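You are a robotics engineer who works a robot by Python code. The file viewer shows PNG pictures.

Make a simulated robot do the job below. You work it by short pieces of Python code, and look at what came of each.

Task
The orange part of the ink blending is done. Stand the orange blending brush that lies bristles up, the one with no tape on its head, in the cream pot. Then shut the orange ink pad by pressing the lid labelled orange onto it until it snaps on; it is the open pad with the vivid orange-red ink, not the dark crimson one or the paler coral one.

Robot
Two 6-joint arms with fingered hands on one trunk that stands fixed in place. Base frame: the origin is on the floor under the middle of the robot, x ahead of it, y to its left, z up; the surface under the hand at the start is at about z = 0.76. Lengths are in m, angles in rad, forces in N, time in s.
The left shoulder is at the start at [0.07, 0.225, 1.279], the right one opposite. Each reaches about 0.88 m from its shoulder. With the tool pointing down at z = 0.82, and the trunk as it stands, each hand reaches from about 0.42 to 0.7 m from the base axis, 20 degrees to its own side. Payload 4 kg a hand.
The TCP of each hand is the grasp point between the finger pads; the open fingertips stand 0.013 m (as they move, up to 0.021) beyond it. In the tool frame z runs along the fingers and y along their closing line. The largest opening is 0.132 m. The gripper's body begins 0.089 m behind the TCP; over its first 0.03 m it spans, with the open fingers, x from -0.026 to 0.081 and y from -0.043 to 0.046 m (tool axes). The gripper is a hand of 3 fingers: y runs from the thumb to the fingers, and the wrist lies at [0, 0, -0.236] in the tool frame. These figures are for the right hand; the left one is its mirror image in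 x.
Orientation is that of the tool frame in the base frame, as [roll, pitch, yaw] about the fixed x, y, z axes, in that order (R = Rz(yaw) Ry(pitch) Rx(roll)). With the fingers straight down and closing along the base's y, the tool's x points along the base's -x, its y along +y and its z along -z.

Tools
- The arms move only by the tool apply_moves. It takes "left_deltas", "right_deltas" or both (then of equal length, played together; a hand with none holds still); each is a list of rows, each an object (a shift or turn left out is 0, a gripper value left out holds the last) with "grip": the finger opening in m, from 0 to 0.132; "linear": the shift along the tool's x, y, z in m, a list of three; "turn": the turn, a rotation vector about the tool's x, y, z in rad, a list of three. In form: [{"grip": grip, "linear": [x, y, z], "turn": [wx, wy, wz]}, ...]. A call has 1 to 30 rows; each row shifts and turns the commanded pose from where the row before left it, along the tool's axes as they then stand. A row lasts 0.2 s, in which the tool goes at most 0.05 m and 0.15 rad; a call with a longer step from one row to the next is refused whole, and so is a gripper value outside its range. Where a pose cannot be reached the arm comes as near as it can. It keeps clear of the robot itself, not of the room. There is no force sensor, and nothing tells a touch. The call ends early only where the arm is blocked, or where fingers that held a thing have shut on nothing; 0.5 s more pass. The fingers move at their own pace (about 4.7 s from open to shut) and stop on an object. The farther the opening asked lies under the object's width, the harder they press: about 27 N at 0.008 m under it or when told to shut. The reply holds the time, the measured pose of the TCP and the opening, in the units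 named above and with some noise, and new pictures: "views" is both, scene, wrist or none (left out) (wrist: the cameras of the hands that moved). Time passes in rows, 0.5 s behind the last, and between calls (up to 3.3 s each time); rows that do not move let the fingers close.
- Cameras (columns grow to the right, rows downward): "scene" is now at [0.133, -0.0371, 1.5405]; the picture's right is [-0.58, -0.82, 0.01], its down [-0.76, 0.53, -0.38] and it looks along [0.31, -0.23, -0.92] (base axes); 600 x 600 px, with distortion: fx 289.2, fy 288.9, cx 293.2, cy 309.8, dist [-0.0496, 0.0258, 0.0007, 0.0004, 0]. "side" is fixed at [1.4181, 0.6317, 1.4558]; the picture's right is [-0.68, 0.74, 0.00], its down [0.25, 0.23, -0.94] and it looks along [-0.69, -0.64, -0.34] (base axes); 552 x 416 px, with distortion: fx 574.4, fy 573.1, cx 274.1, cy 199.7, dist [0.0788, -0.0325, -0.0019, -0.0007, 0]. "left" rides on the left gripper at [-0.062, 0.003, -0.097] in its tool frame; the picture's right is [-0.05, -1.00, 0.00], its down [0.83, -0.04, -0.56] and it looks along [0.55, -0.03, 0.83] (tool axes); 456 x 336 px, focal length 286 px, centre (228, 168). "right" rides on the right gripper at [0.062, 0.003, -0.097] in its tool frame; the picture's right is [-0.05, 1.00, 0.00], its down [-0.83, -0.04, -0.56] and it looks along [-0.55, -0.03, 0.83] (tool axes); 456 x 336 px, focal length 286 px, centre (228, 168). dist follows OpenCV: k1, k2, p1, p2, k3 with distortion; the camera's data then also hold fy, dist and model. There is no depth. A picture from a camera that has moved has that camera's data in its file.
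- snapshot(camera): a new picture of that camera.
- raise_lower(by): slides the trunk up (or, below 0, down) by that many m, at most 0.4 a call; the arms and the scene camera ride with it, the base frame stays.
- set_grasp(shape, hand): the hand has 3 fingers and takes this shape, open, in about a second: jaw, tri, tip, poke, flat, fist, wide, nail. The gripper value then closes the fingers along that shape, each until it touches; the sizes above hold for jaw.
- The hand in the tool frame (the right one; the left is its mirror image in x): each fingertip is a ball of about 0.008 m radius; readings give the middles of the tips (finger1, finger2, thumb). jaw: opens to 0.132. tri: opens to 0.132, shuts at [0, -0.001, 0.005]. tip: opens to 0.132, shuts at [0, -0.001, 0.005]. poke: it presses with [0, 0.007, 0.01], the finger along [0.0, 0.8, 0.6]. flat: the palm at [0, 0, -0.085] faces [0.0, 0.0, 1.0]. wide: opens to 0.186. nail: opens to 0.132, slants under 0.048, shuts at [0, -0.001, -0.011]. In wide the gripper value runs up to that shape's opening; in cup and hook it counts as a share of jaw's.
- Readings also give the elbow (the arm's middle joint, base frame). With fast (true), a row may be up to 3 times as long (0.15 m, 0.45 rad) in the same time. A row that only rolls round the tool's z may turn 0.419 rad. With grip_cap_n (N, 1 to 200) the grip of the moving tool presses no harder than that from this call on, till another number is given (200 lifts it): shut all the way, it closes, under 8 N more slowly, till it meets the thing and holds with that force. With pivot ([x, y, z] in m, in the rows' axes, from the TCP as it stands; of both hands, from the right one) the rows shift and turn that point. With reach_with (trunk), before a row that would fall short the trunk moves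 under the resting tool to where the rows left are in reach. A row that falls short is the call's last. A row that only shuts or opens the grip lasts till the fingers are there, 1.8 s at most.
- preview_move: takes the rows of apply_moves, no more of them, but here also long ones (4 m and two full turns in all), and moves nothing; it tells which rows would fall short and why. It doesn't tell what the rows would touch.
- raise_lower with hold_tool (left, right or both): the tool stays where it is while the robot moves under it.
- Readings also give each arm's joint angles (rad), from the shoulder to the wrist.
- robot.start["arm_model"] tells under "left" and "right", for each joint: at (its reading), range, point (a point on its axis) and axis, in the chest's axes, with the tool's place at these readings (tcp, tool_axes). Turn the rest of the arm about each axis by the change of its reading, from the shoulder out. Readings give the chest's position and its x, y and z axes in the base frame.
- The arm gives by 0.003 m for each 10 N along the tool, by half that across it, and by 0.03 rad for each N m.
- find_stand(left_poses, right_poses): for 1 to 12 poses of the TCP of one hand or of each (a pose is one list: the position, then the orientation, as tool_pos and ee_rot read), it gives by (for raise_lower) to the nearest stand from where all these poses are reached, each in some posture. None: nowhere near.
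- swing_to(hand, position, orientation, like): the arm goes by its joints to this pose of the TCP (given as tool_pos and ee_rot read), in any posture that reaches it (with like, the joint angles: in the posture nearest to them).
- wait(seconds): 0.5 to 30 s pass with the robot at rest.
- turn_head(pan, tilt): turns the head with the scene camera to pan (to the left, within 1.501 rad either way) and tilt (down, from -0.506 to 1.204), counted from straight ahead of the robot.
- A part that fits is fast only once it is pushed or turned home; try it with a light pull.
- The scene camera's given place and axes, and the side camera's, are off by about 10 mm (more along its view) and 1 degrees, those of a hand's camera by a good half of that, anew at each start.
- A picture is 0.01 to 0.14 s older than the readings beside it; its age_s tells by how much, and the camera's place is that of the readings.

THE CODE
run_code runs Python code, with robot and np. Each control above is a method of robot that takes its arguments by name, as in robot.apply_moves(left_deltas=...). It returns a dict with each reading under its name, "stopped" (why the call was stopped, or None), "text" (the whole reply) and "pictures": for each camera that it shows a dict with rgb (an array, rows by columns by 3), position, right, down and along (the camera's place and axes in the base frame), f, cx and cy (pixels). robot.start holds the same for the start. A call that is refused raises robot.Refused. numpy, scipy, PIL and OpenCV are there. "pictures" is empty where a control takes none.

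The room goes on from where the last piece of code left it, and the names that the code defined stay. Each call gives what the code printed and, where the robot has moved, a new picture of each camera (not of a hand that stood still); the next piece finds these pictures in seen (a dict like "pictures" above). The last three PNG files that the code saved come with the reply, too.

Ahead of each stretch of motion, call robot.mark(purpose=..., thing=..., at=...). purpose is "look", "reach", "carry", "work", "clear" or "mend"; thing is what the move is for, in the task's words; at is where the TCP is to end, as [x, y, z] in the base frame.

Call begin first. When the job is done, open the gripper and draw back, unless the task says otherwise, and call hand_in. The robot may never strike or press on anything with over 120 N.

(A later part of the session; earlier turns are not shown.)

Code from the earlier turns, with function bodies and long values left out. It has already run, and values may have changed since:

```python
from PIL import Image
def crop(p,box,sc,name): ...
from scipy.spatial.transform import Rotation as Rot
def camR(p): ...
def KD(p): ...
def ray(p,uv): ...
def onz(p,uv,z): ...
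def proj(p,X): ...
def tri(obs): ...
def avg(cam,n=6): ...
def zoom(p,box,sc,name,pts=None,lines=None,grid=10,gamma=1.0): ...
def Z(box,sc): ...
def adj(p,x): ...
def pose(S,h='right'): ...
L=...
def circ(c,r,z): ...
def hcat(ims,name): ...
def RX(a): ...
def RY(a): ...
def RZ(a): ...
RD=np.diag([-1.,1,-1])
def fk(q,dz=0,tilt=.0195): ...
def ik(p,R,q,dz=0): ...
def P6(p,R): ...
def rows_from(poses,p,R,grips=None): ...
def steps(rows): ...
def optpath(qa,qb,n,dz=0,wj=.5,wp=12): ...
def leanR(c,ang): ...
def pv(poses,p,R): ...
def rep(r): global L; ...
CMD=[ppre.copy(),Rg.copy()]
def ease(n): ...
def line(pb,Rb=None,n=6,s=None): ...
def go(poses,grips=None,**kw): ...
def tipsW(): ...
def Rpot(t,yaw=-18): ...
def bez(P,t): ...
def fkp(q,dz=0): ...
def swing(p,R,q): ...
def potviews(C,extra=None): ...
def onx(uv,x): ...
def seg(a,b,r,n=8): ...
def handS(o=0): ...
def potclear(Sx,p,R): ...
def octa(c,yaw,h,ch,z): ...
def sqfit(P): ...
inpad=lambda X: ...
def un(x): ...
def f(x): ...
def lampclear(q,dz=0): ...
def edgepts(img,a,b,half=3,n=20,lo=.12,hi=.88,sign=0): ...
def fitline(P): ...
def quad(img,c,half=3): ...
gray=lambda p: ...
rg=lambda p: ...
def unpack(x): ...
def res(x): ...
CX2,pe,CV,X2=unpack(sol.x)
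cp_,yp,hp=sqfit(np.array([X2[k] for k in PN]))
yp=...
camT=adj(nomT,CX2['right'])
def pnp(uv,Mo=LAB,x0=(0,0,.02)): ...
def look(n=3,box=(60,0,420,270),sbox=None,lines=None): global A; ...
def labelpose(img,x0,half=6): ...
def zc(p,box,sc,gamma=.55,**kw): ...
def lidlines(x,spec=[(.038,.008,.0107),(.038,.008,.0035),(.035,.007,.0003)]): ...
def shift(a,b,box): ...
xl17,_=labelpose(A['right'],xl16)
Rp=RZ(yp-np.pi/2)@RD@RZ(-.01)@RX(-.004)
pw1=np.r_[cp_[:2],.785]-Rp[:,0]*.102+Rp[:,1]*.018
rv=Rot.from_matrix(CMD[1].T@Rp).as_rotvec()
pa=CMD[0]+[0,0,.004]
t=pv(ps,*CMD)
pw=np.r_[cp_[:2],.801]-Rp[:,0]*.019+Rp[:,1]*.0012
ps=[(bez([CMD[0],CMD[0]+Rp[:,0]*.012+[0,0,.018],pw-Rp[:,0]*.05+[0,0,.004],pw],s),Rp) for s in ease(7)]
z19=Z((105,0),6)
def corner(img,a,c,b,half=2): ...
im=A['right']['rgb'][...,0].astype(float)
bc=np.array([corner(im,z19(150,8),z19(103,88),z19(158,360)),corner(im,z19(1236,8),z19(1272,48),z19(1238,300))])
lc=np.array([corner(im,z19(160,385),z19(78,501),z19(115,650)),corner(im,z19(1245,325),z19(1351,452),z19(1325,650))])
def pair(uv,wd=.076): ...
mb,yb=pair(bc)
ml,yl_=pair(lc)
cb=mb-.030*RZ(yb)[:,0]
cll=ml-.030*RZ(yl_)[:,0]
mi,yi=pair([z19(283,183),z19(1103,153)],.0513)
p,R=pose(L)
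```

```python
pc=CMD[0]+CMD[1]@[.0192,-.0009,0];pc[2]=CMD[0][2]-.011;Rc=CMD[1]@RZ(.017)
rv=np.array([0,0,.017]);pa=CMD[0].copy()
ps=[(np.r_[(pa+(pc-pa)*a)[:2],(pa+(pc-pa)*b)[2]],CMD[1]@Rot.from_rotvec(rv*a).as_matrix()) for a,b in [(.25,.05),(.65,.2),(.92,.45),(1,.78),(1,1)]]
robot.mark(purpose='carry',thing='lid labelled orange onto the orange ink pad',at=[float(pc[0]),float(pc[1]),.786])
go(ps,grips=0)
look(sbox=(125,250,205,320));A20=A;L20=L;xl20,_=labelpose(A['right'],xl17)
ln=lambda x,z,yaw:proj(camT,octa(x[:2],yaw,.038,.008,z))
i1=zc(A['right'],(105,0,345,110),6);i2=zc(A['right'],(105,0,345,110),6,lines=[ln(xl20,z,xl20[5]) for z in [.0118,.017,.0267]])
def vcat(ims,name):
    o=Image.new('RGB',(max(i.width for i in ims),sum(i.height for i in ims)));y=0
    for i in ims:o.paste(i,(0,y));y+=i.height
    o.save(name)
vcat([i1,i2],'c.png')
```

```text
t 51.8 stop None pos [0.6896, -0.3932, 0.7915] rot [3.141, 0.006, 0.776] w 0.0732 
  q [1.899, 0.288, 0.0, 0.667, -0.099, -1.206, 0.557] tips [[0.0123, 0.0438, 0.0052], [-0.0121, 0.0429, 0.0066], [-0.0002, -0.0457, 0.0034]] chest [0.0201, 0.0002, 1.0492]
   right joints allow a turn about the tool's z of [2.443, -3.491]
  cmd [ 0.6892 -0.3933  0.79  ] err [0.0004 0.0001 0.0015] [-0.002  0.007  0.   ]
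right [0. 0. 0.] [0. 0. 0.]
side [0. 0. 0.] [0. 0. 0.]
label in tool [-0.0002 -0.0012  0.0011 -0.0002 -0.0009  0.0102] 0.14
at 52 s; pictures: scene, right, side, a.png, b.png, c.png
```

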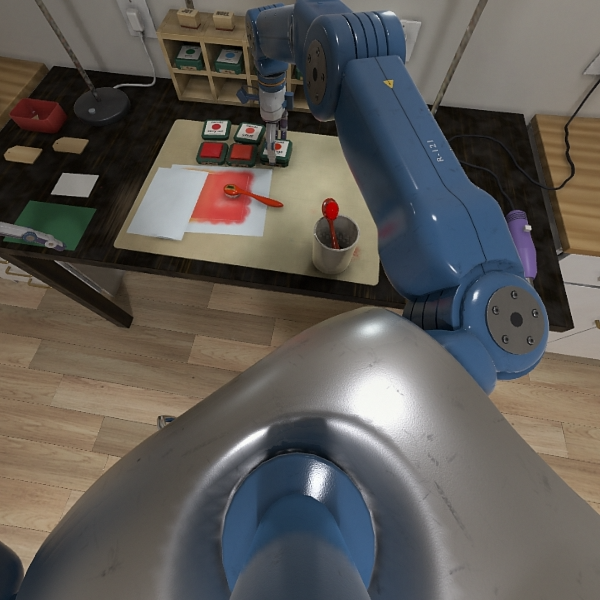

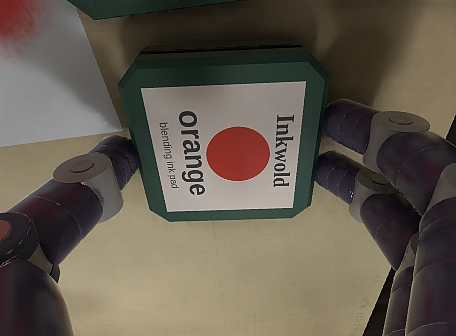

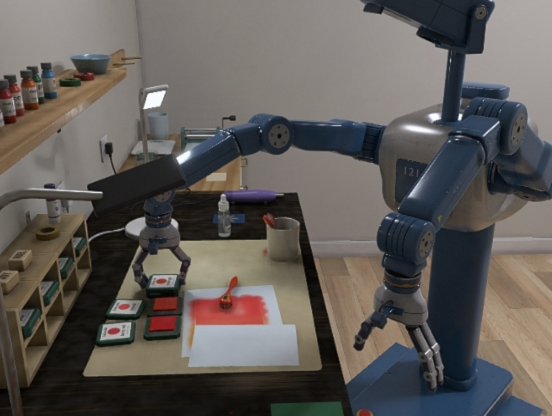

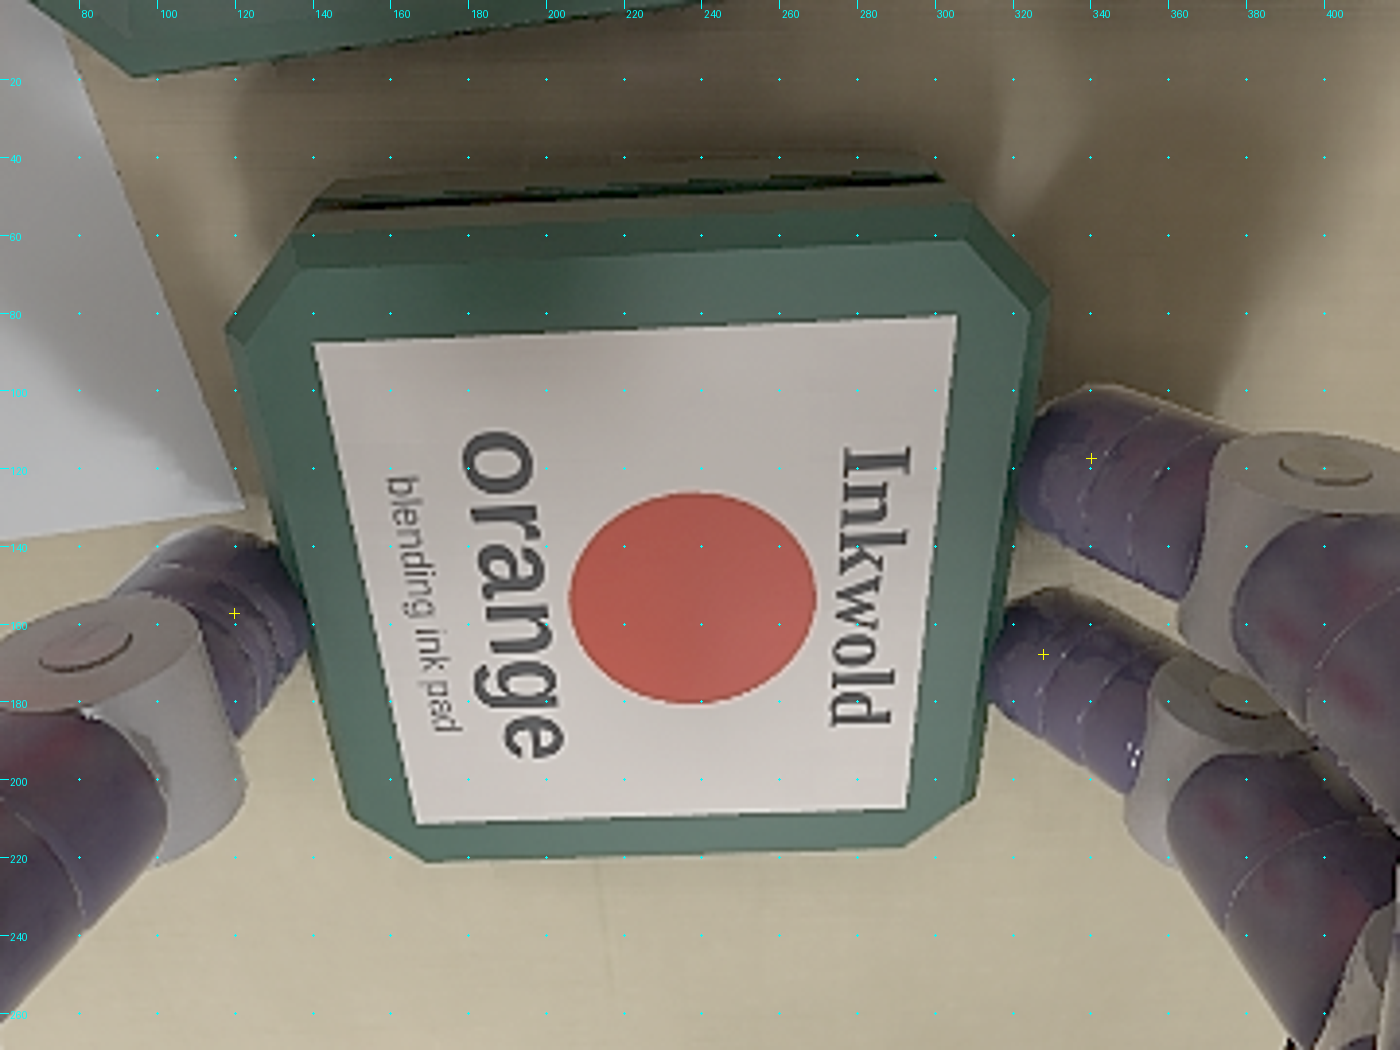

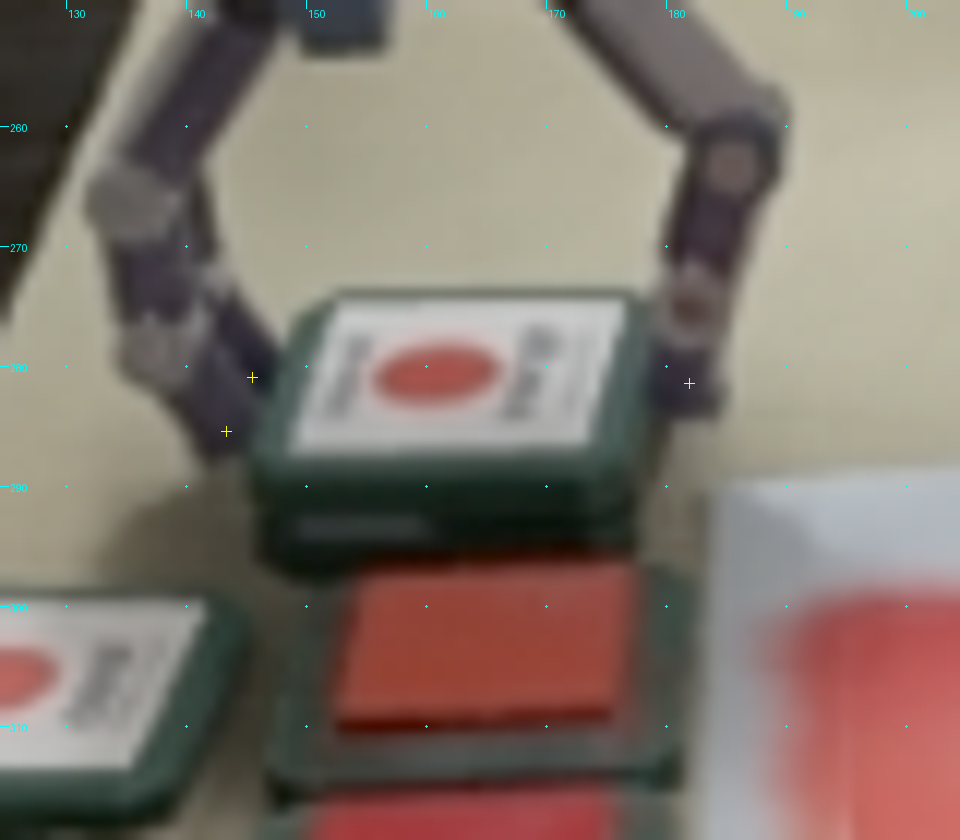

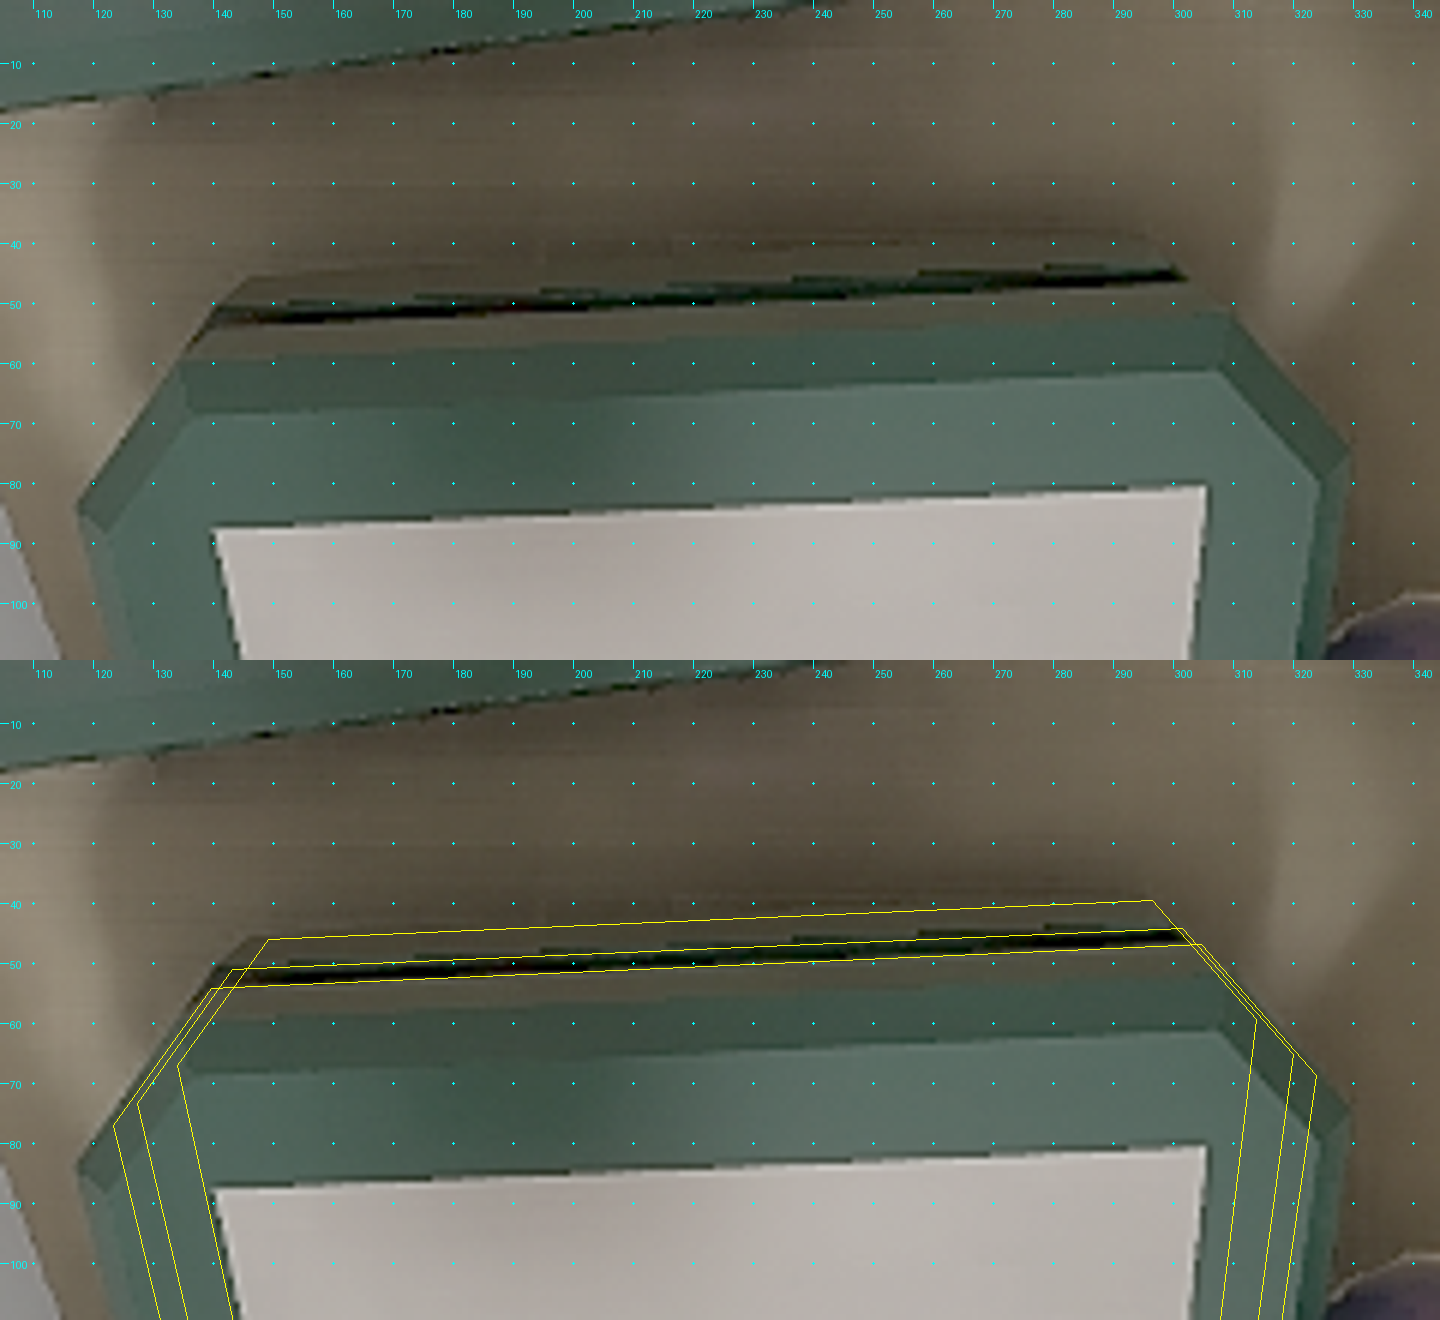

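```python
pa=CMD[0].copy();pc=pa+CMD[1]@[.0002,-.0008,0];pc[2]=pa[2]-.006
ps=[(np.r_[(pa+(pc-pa)*a)[:2],(pa+(pc-pa)*b)[2]],CMD[1]) for a,b in [(.8,.35),(1,.72),(1,1)]]
go(ps,grips=0)
look(sbox=(125,250,205,320));A21=A;L21=L;xl21,_=labelpose(A['right'],xl17)
def seat(x):
    vcat([zc(A['right'],(105,0,345,110),6),zc(A['right'],(105,0,345,110),6,lines=[ln(x,x[2]+z,x[5]) for z in [.0107,.0204]])],'c.png')
seat(xl21)
```

```text
t 52.5 stop None pos [0.6895, -0.3924, 0.7868] rot [3.137, 0.005, 0.775] w 0.0729 
  q [1.902, 0.288, 0.0, 0.686, -0.101, -1.187, 0.559] tips [[0.0123, 0.0438, 0.0052], [-0.0121, 0.0429, 0.0066], [-0.0002, -0.0457, 0.0034]] chest [0.02, 0.0004, 1.0493]
   right joints allow a turn about the tool's z of [2.443, -3.491]
  cmd [ 0.6888 -0.3926  0.784 ] err [0.0007 0.0002 0.0028] [-0.004  0.003 -0.001]
right [0. 0. 0.] [0. 0. 0.]
side [0. 0. 0.] [0. 0. 0.]
label in tool [-0.0002 -0.001   0.0002  0.0055  0.0099  0.0095] 0.1
at 52 s; pictures: scene, right, side, a.png, b.png, c.png
```

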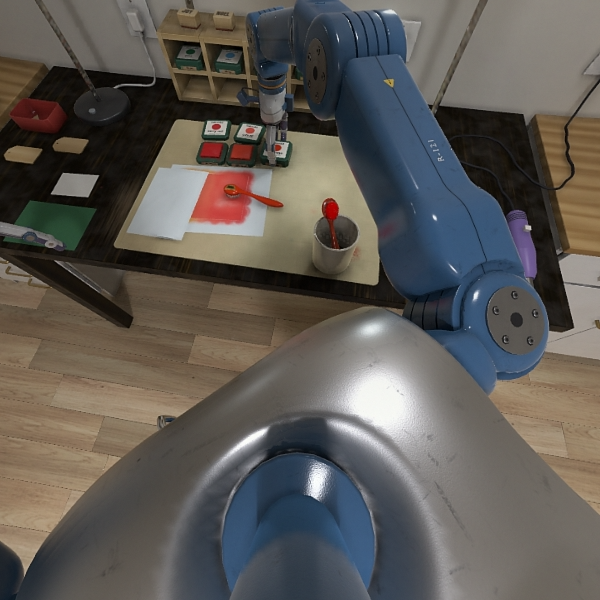

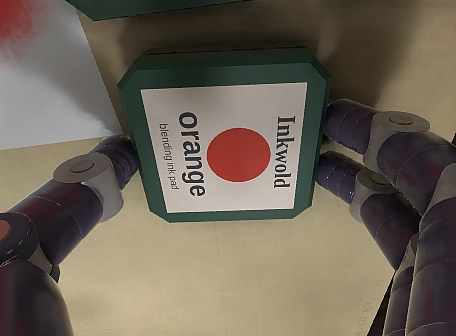

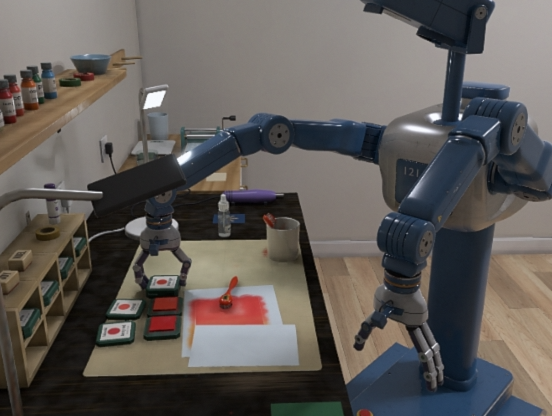

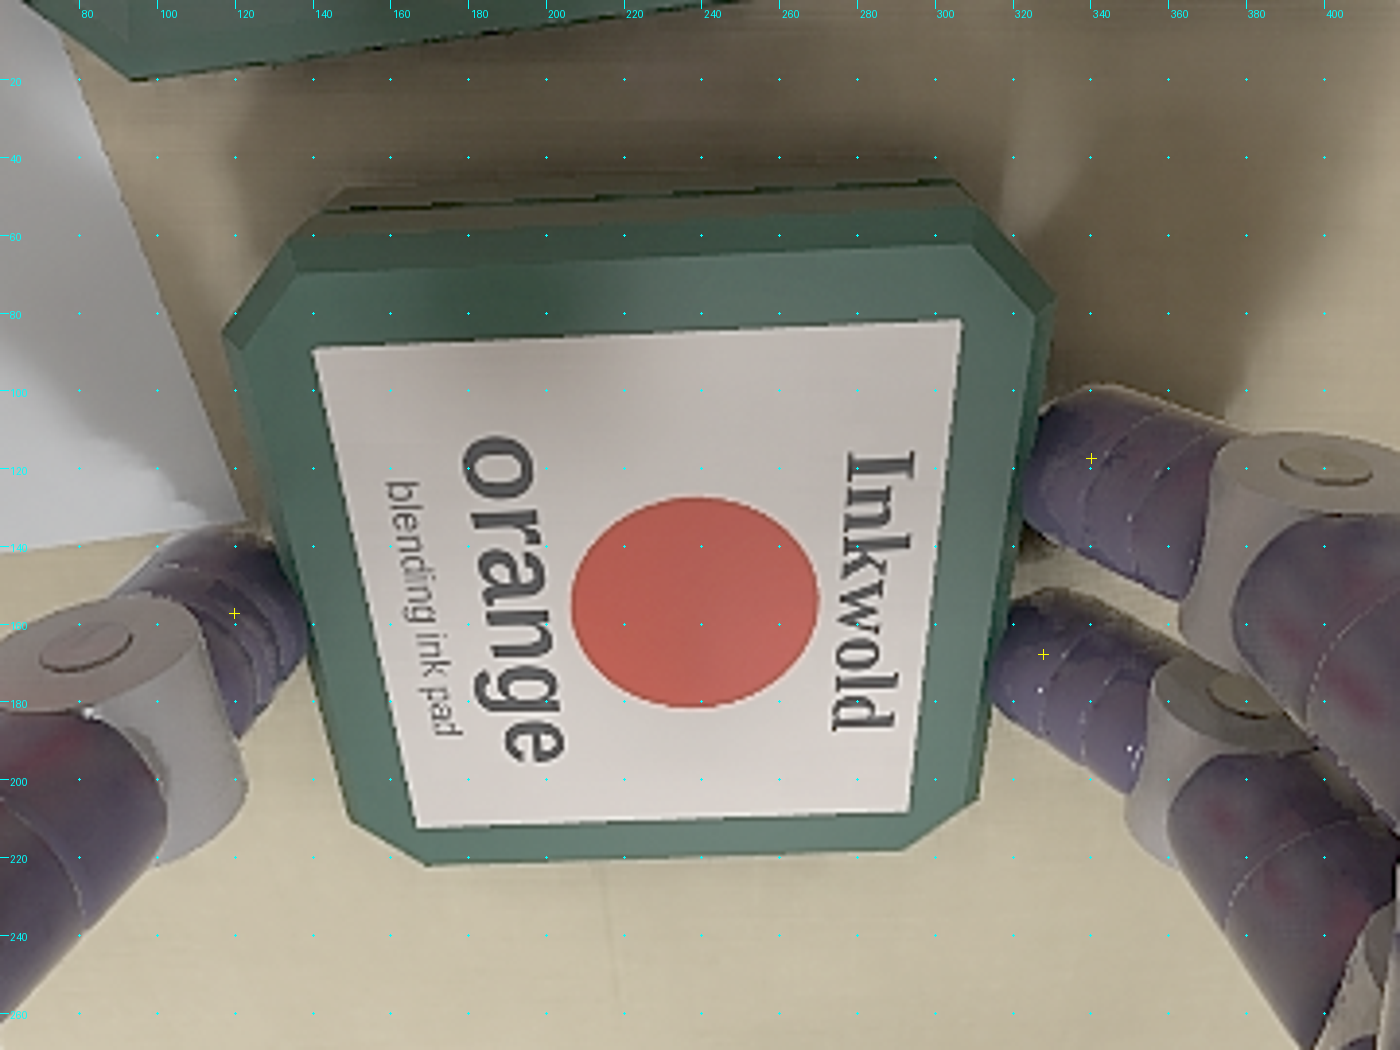

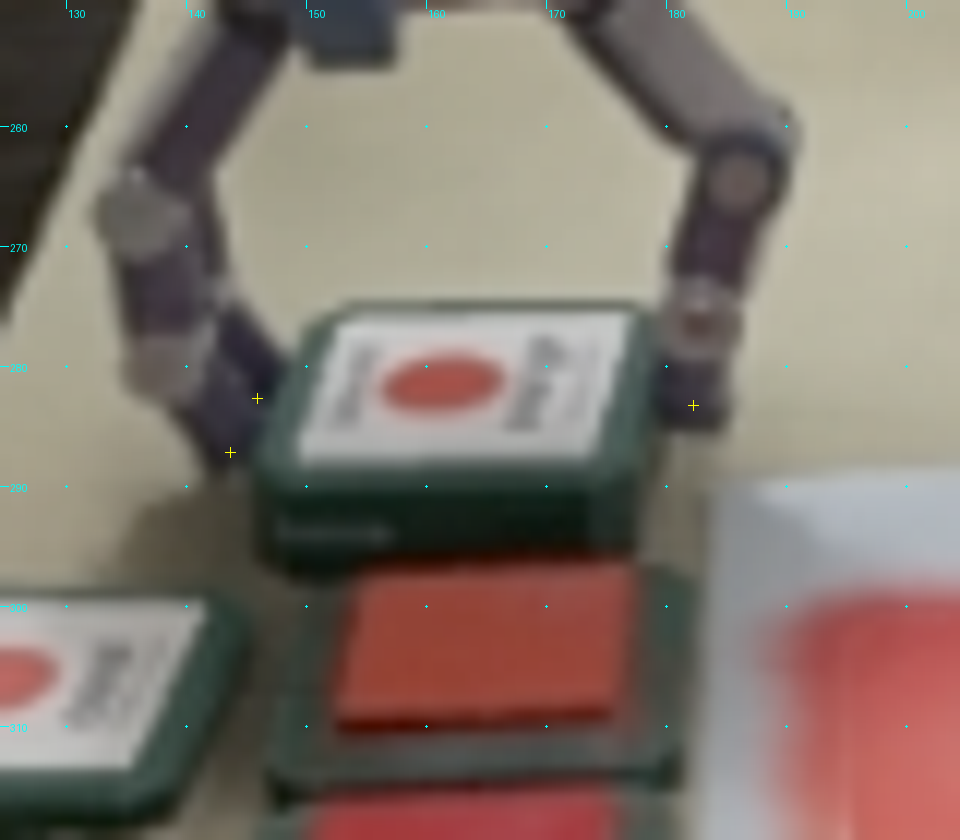

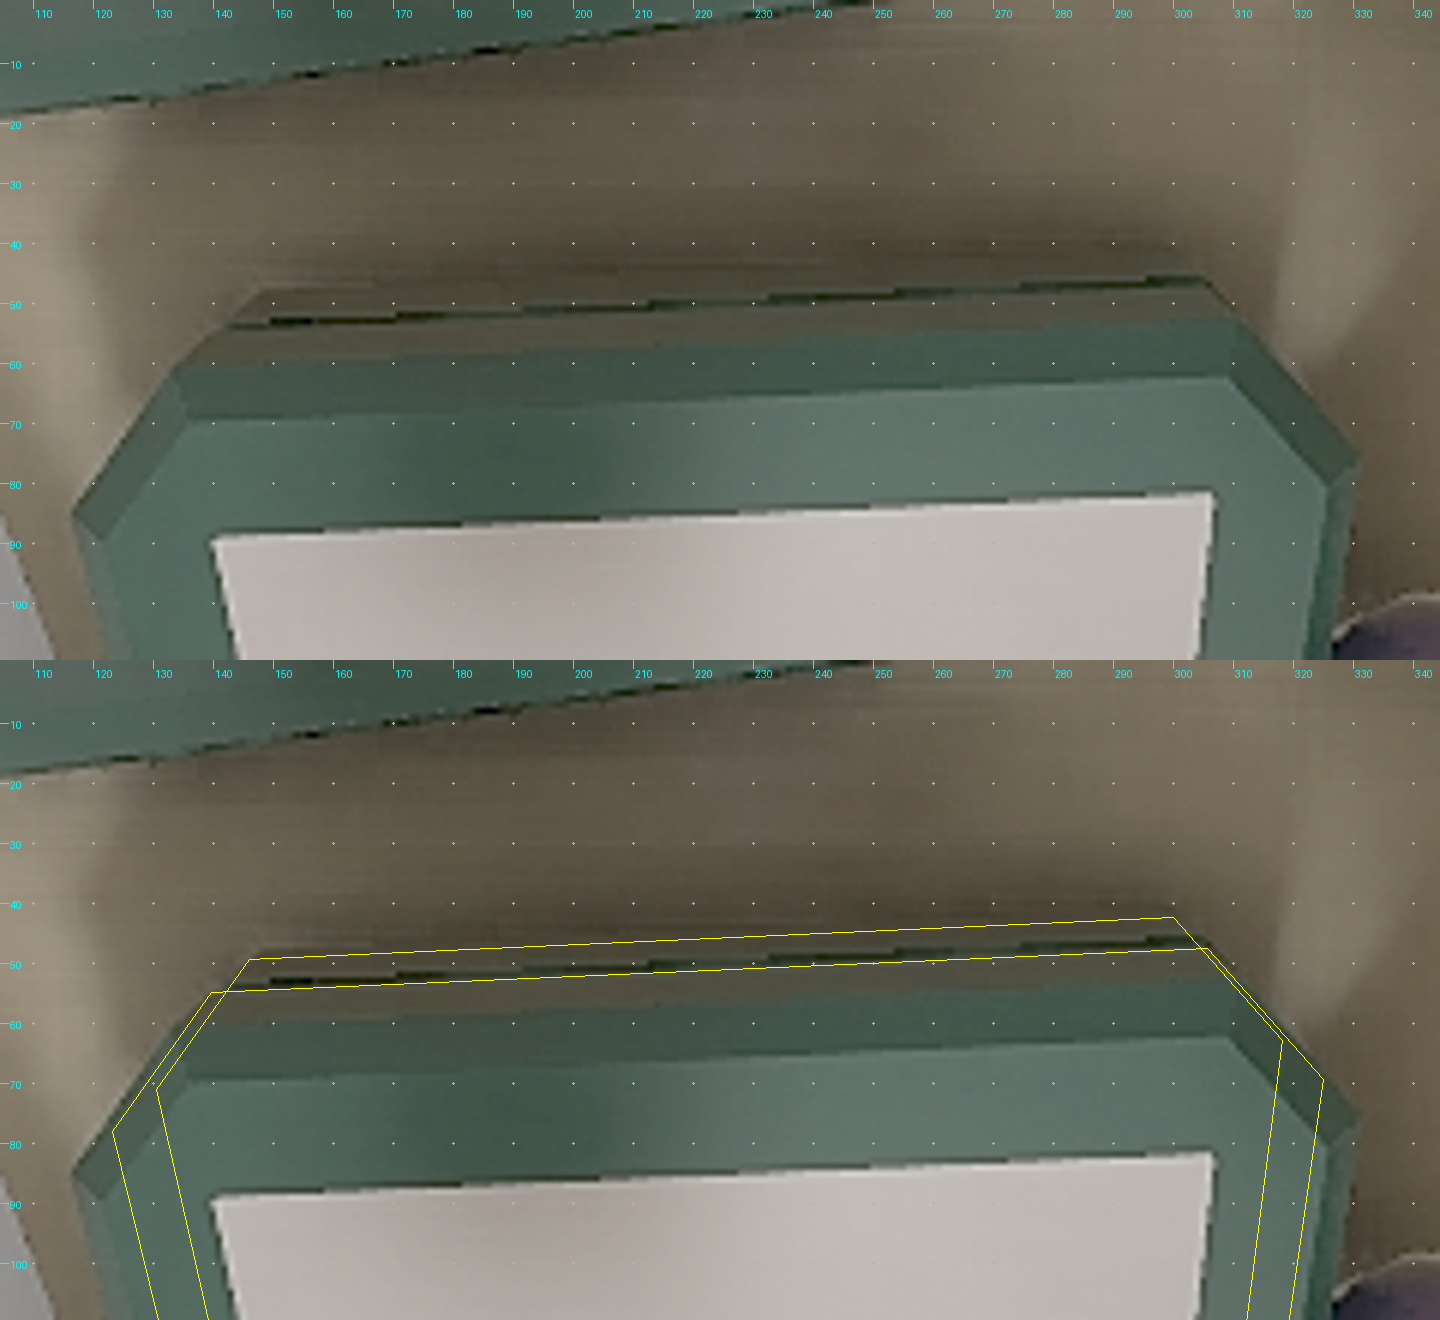

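```python
D21=avg('side',10)
pseat=CMD[0].copy()   # commanded pose; label plane is at about tool z = -0.001 of it
robot.mark(purpose='work',thing='lid labelled orange: press it onto the orange ink pad until it snaps',at=[float(pseat[0]),float(pseat[1]),.79])
up=lambda z:(pseat+[0,0,z],CMD[1])
ps=[up(.001),up(.001),up(.007),up(.015),up(.019),up(.0195),up(.0195)]
go(ps,grips=[.083,.083,None,None,None,.022,.022],grip_cap_n=200)
look(sbox=(125,250,205,320));A22=A;L22=L
D22=avg('side',6);print('label shift in side view',shift(D21,D22,(150,284,173,290)))
```

```text
side [0. 0. 0.] [0. 0. 0.]
t 56.4 stop None pos [0.6891, -0.3932, 0.805] rot [3.137, 0.005, 0.775] w 0.022 
  q [1.932, 0.288, 0.0, 0.686, -0.108, -1.216, 0.562] tips [[0.0117, 0.0181, 0.0051], [-0.0119, 0.0182, 0.0049], [0.0002, -0.0206, 0.0039]] chest [0.0204, 0.0002, 1.0492]
   right joints allow a turn about the tool's z of [2.443, -3.491]
  cmd [ 0.6888 -0.3926  0.8035] err [ 0.0003 -0.0006  0.0015] [-0.004  0.003 -0.001]
right [0. 0. 0.] [0. 0. 0.]
side [0. 0. 0.] [0. 0. 0.]
side [0. 0. 0.] [0. 0. 0.]
label shift in side view [6.93 0.17]
at 56 s; pictures: scene, right, side, a.png, b.png
```

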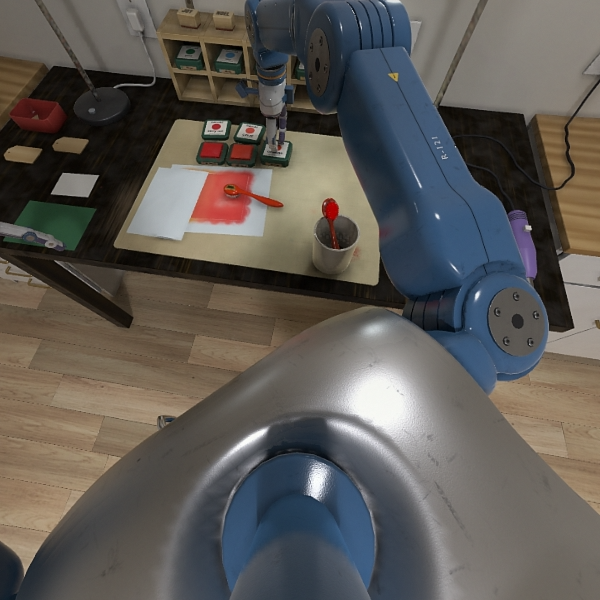

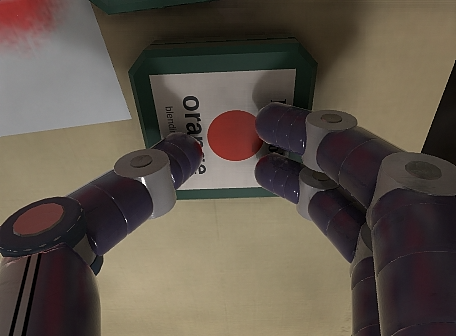

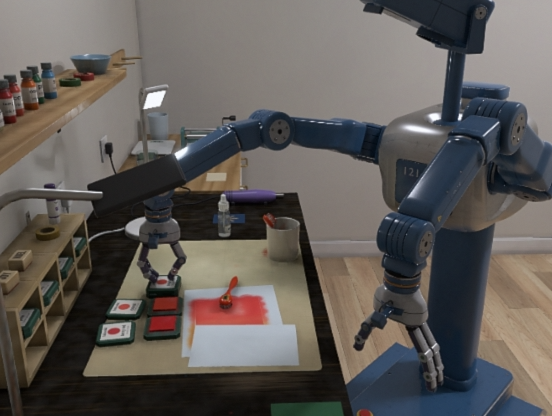

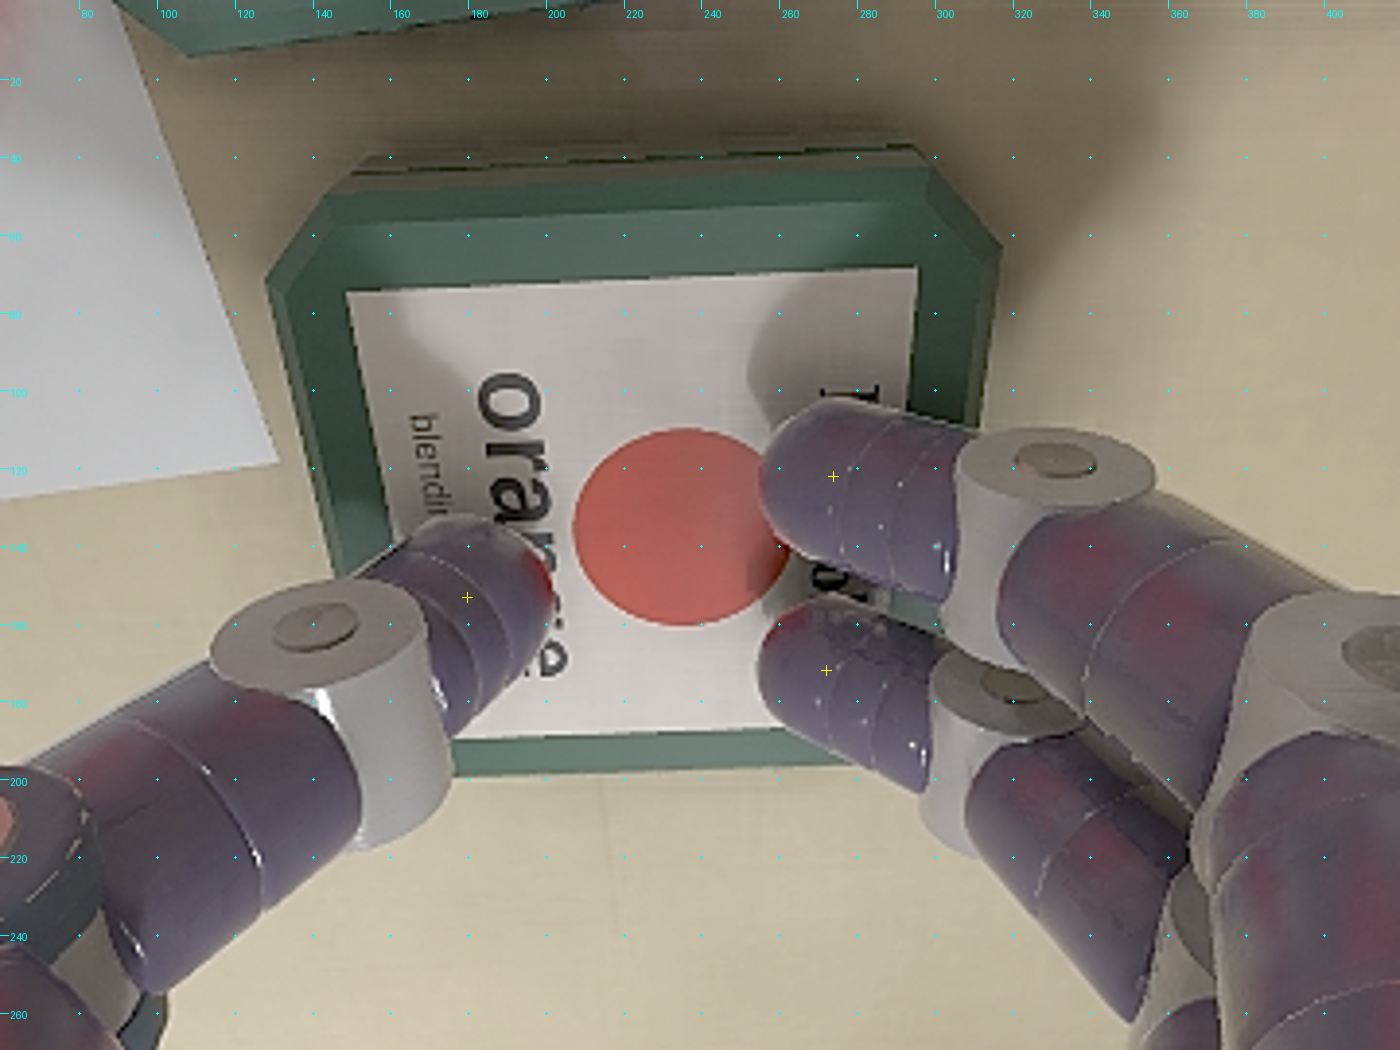

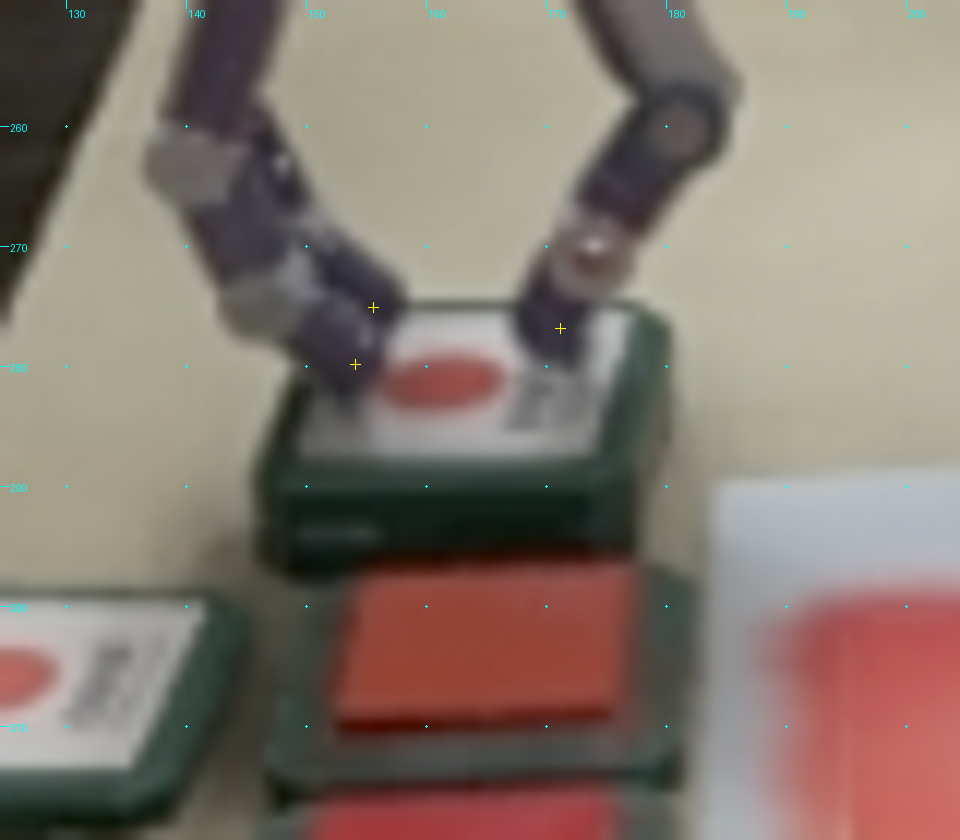

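```python
phov=CMD[0].copy()
def nearedge(D):
    im=D['rgb'][...,0].astype(float);P=edgepts(im,(151,287.6),(173,287.6),2,n=8);return P[:,1].mean().round(2),P[:,1].round(2)
print(nearedge(D21),nearedge(D22))
dn=lambda z:(phov-[0,0,z],CMD[1])
go([dn(z) for z in [.004,.0075,.011,.014,.0165,.0165]])
look(sbox=(125,250,205,320));A23=A;L23=L
D23=avg('side',6);print(nearedge(D23))
vcat([zc(A22['right'],(105,10,345,100),6),zc(A['right'],(105,10,345,100),6)],'c.png')
```

```text
(np.float64(287.76), array([287.88, 287.9 , 287.88, 287.73, 287.69, 287.68, 287.64, 287.67])) (np.float64(287.67), array([287.71, 287.63, 287.68, 287.71, 287.71, 287.68, 287.59, 287.61]))
t 58.1 stop None pos [0.6879, -0.3927, 0.7993] rot [3.134, 0.001, 0.775] w 0.0238 
  q [1.911, 0.286, 0.0, 0.672, -0.099, -1.208, 0.559] tips [[0.0118, 0.0173, 0.0041], [-0.0118, 0.0155, 0.0037], [0.0002, -0.0175, 0.0031]] chest [0.0166, 0.0027, 1.049]
   right joints allow a turn about the tool's z of [2.443, -3.491]
  cmd [ 0.6888 -0.3926  0.787 ] err [-0.0009 -0.0001  0.0123] [-0.003 -0.002 -0.001]
right [0. 0. 0.] [0. 0. 0.]
side [0. 0. 0.] [0. 0. 0.]
side [0. 0. 0.] [0. 0. 0.]
(np.float64(287.75), array([287.77, 287.73, 287.82, 287.85, 287.8 , 287.68, 287.65, 287.65]))
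at 58 s; pictures: scene, right, side, a.png, b.png, c.png
```

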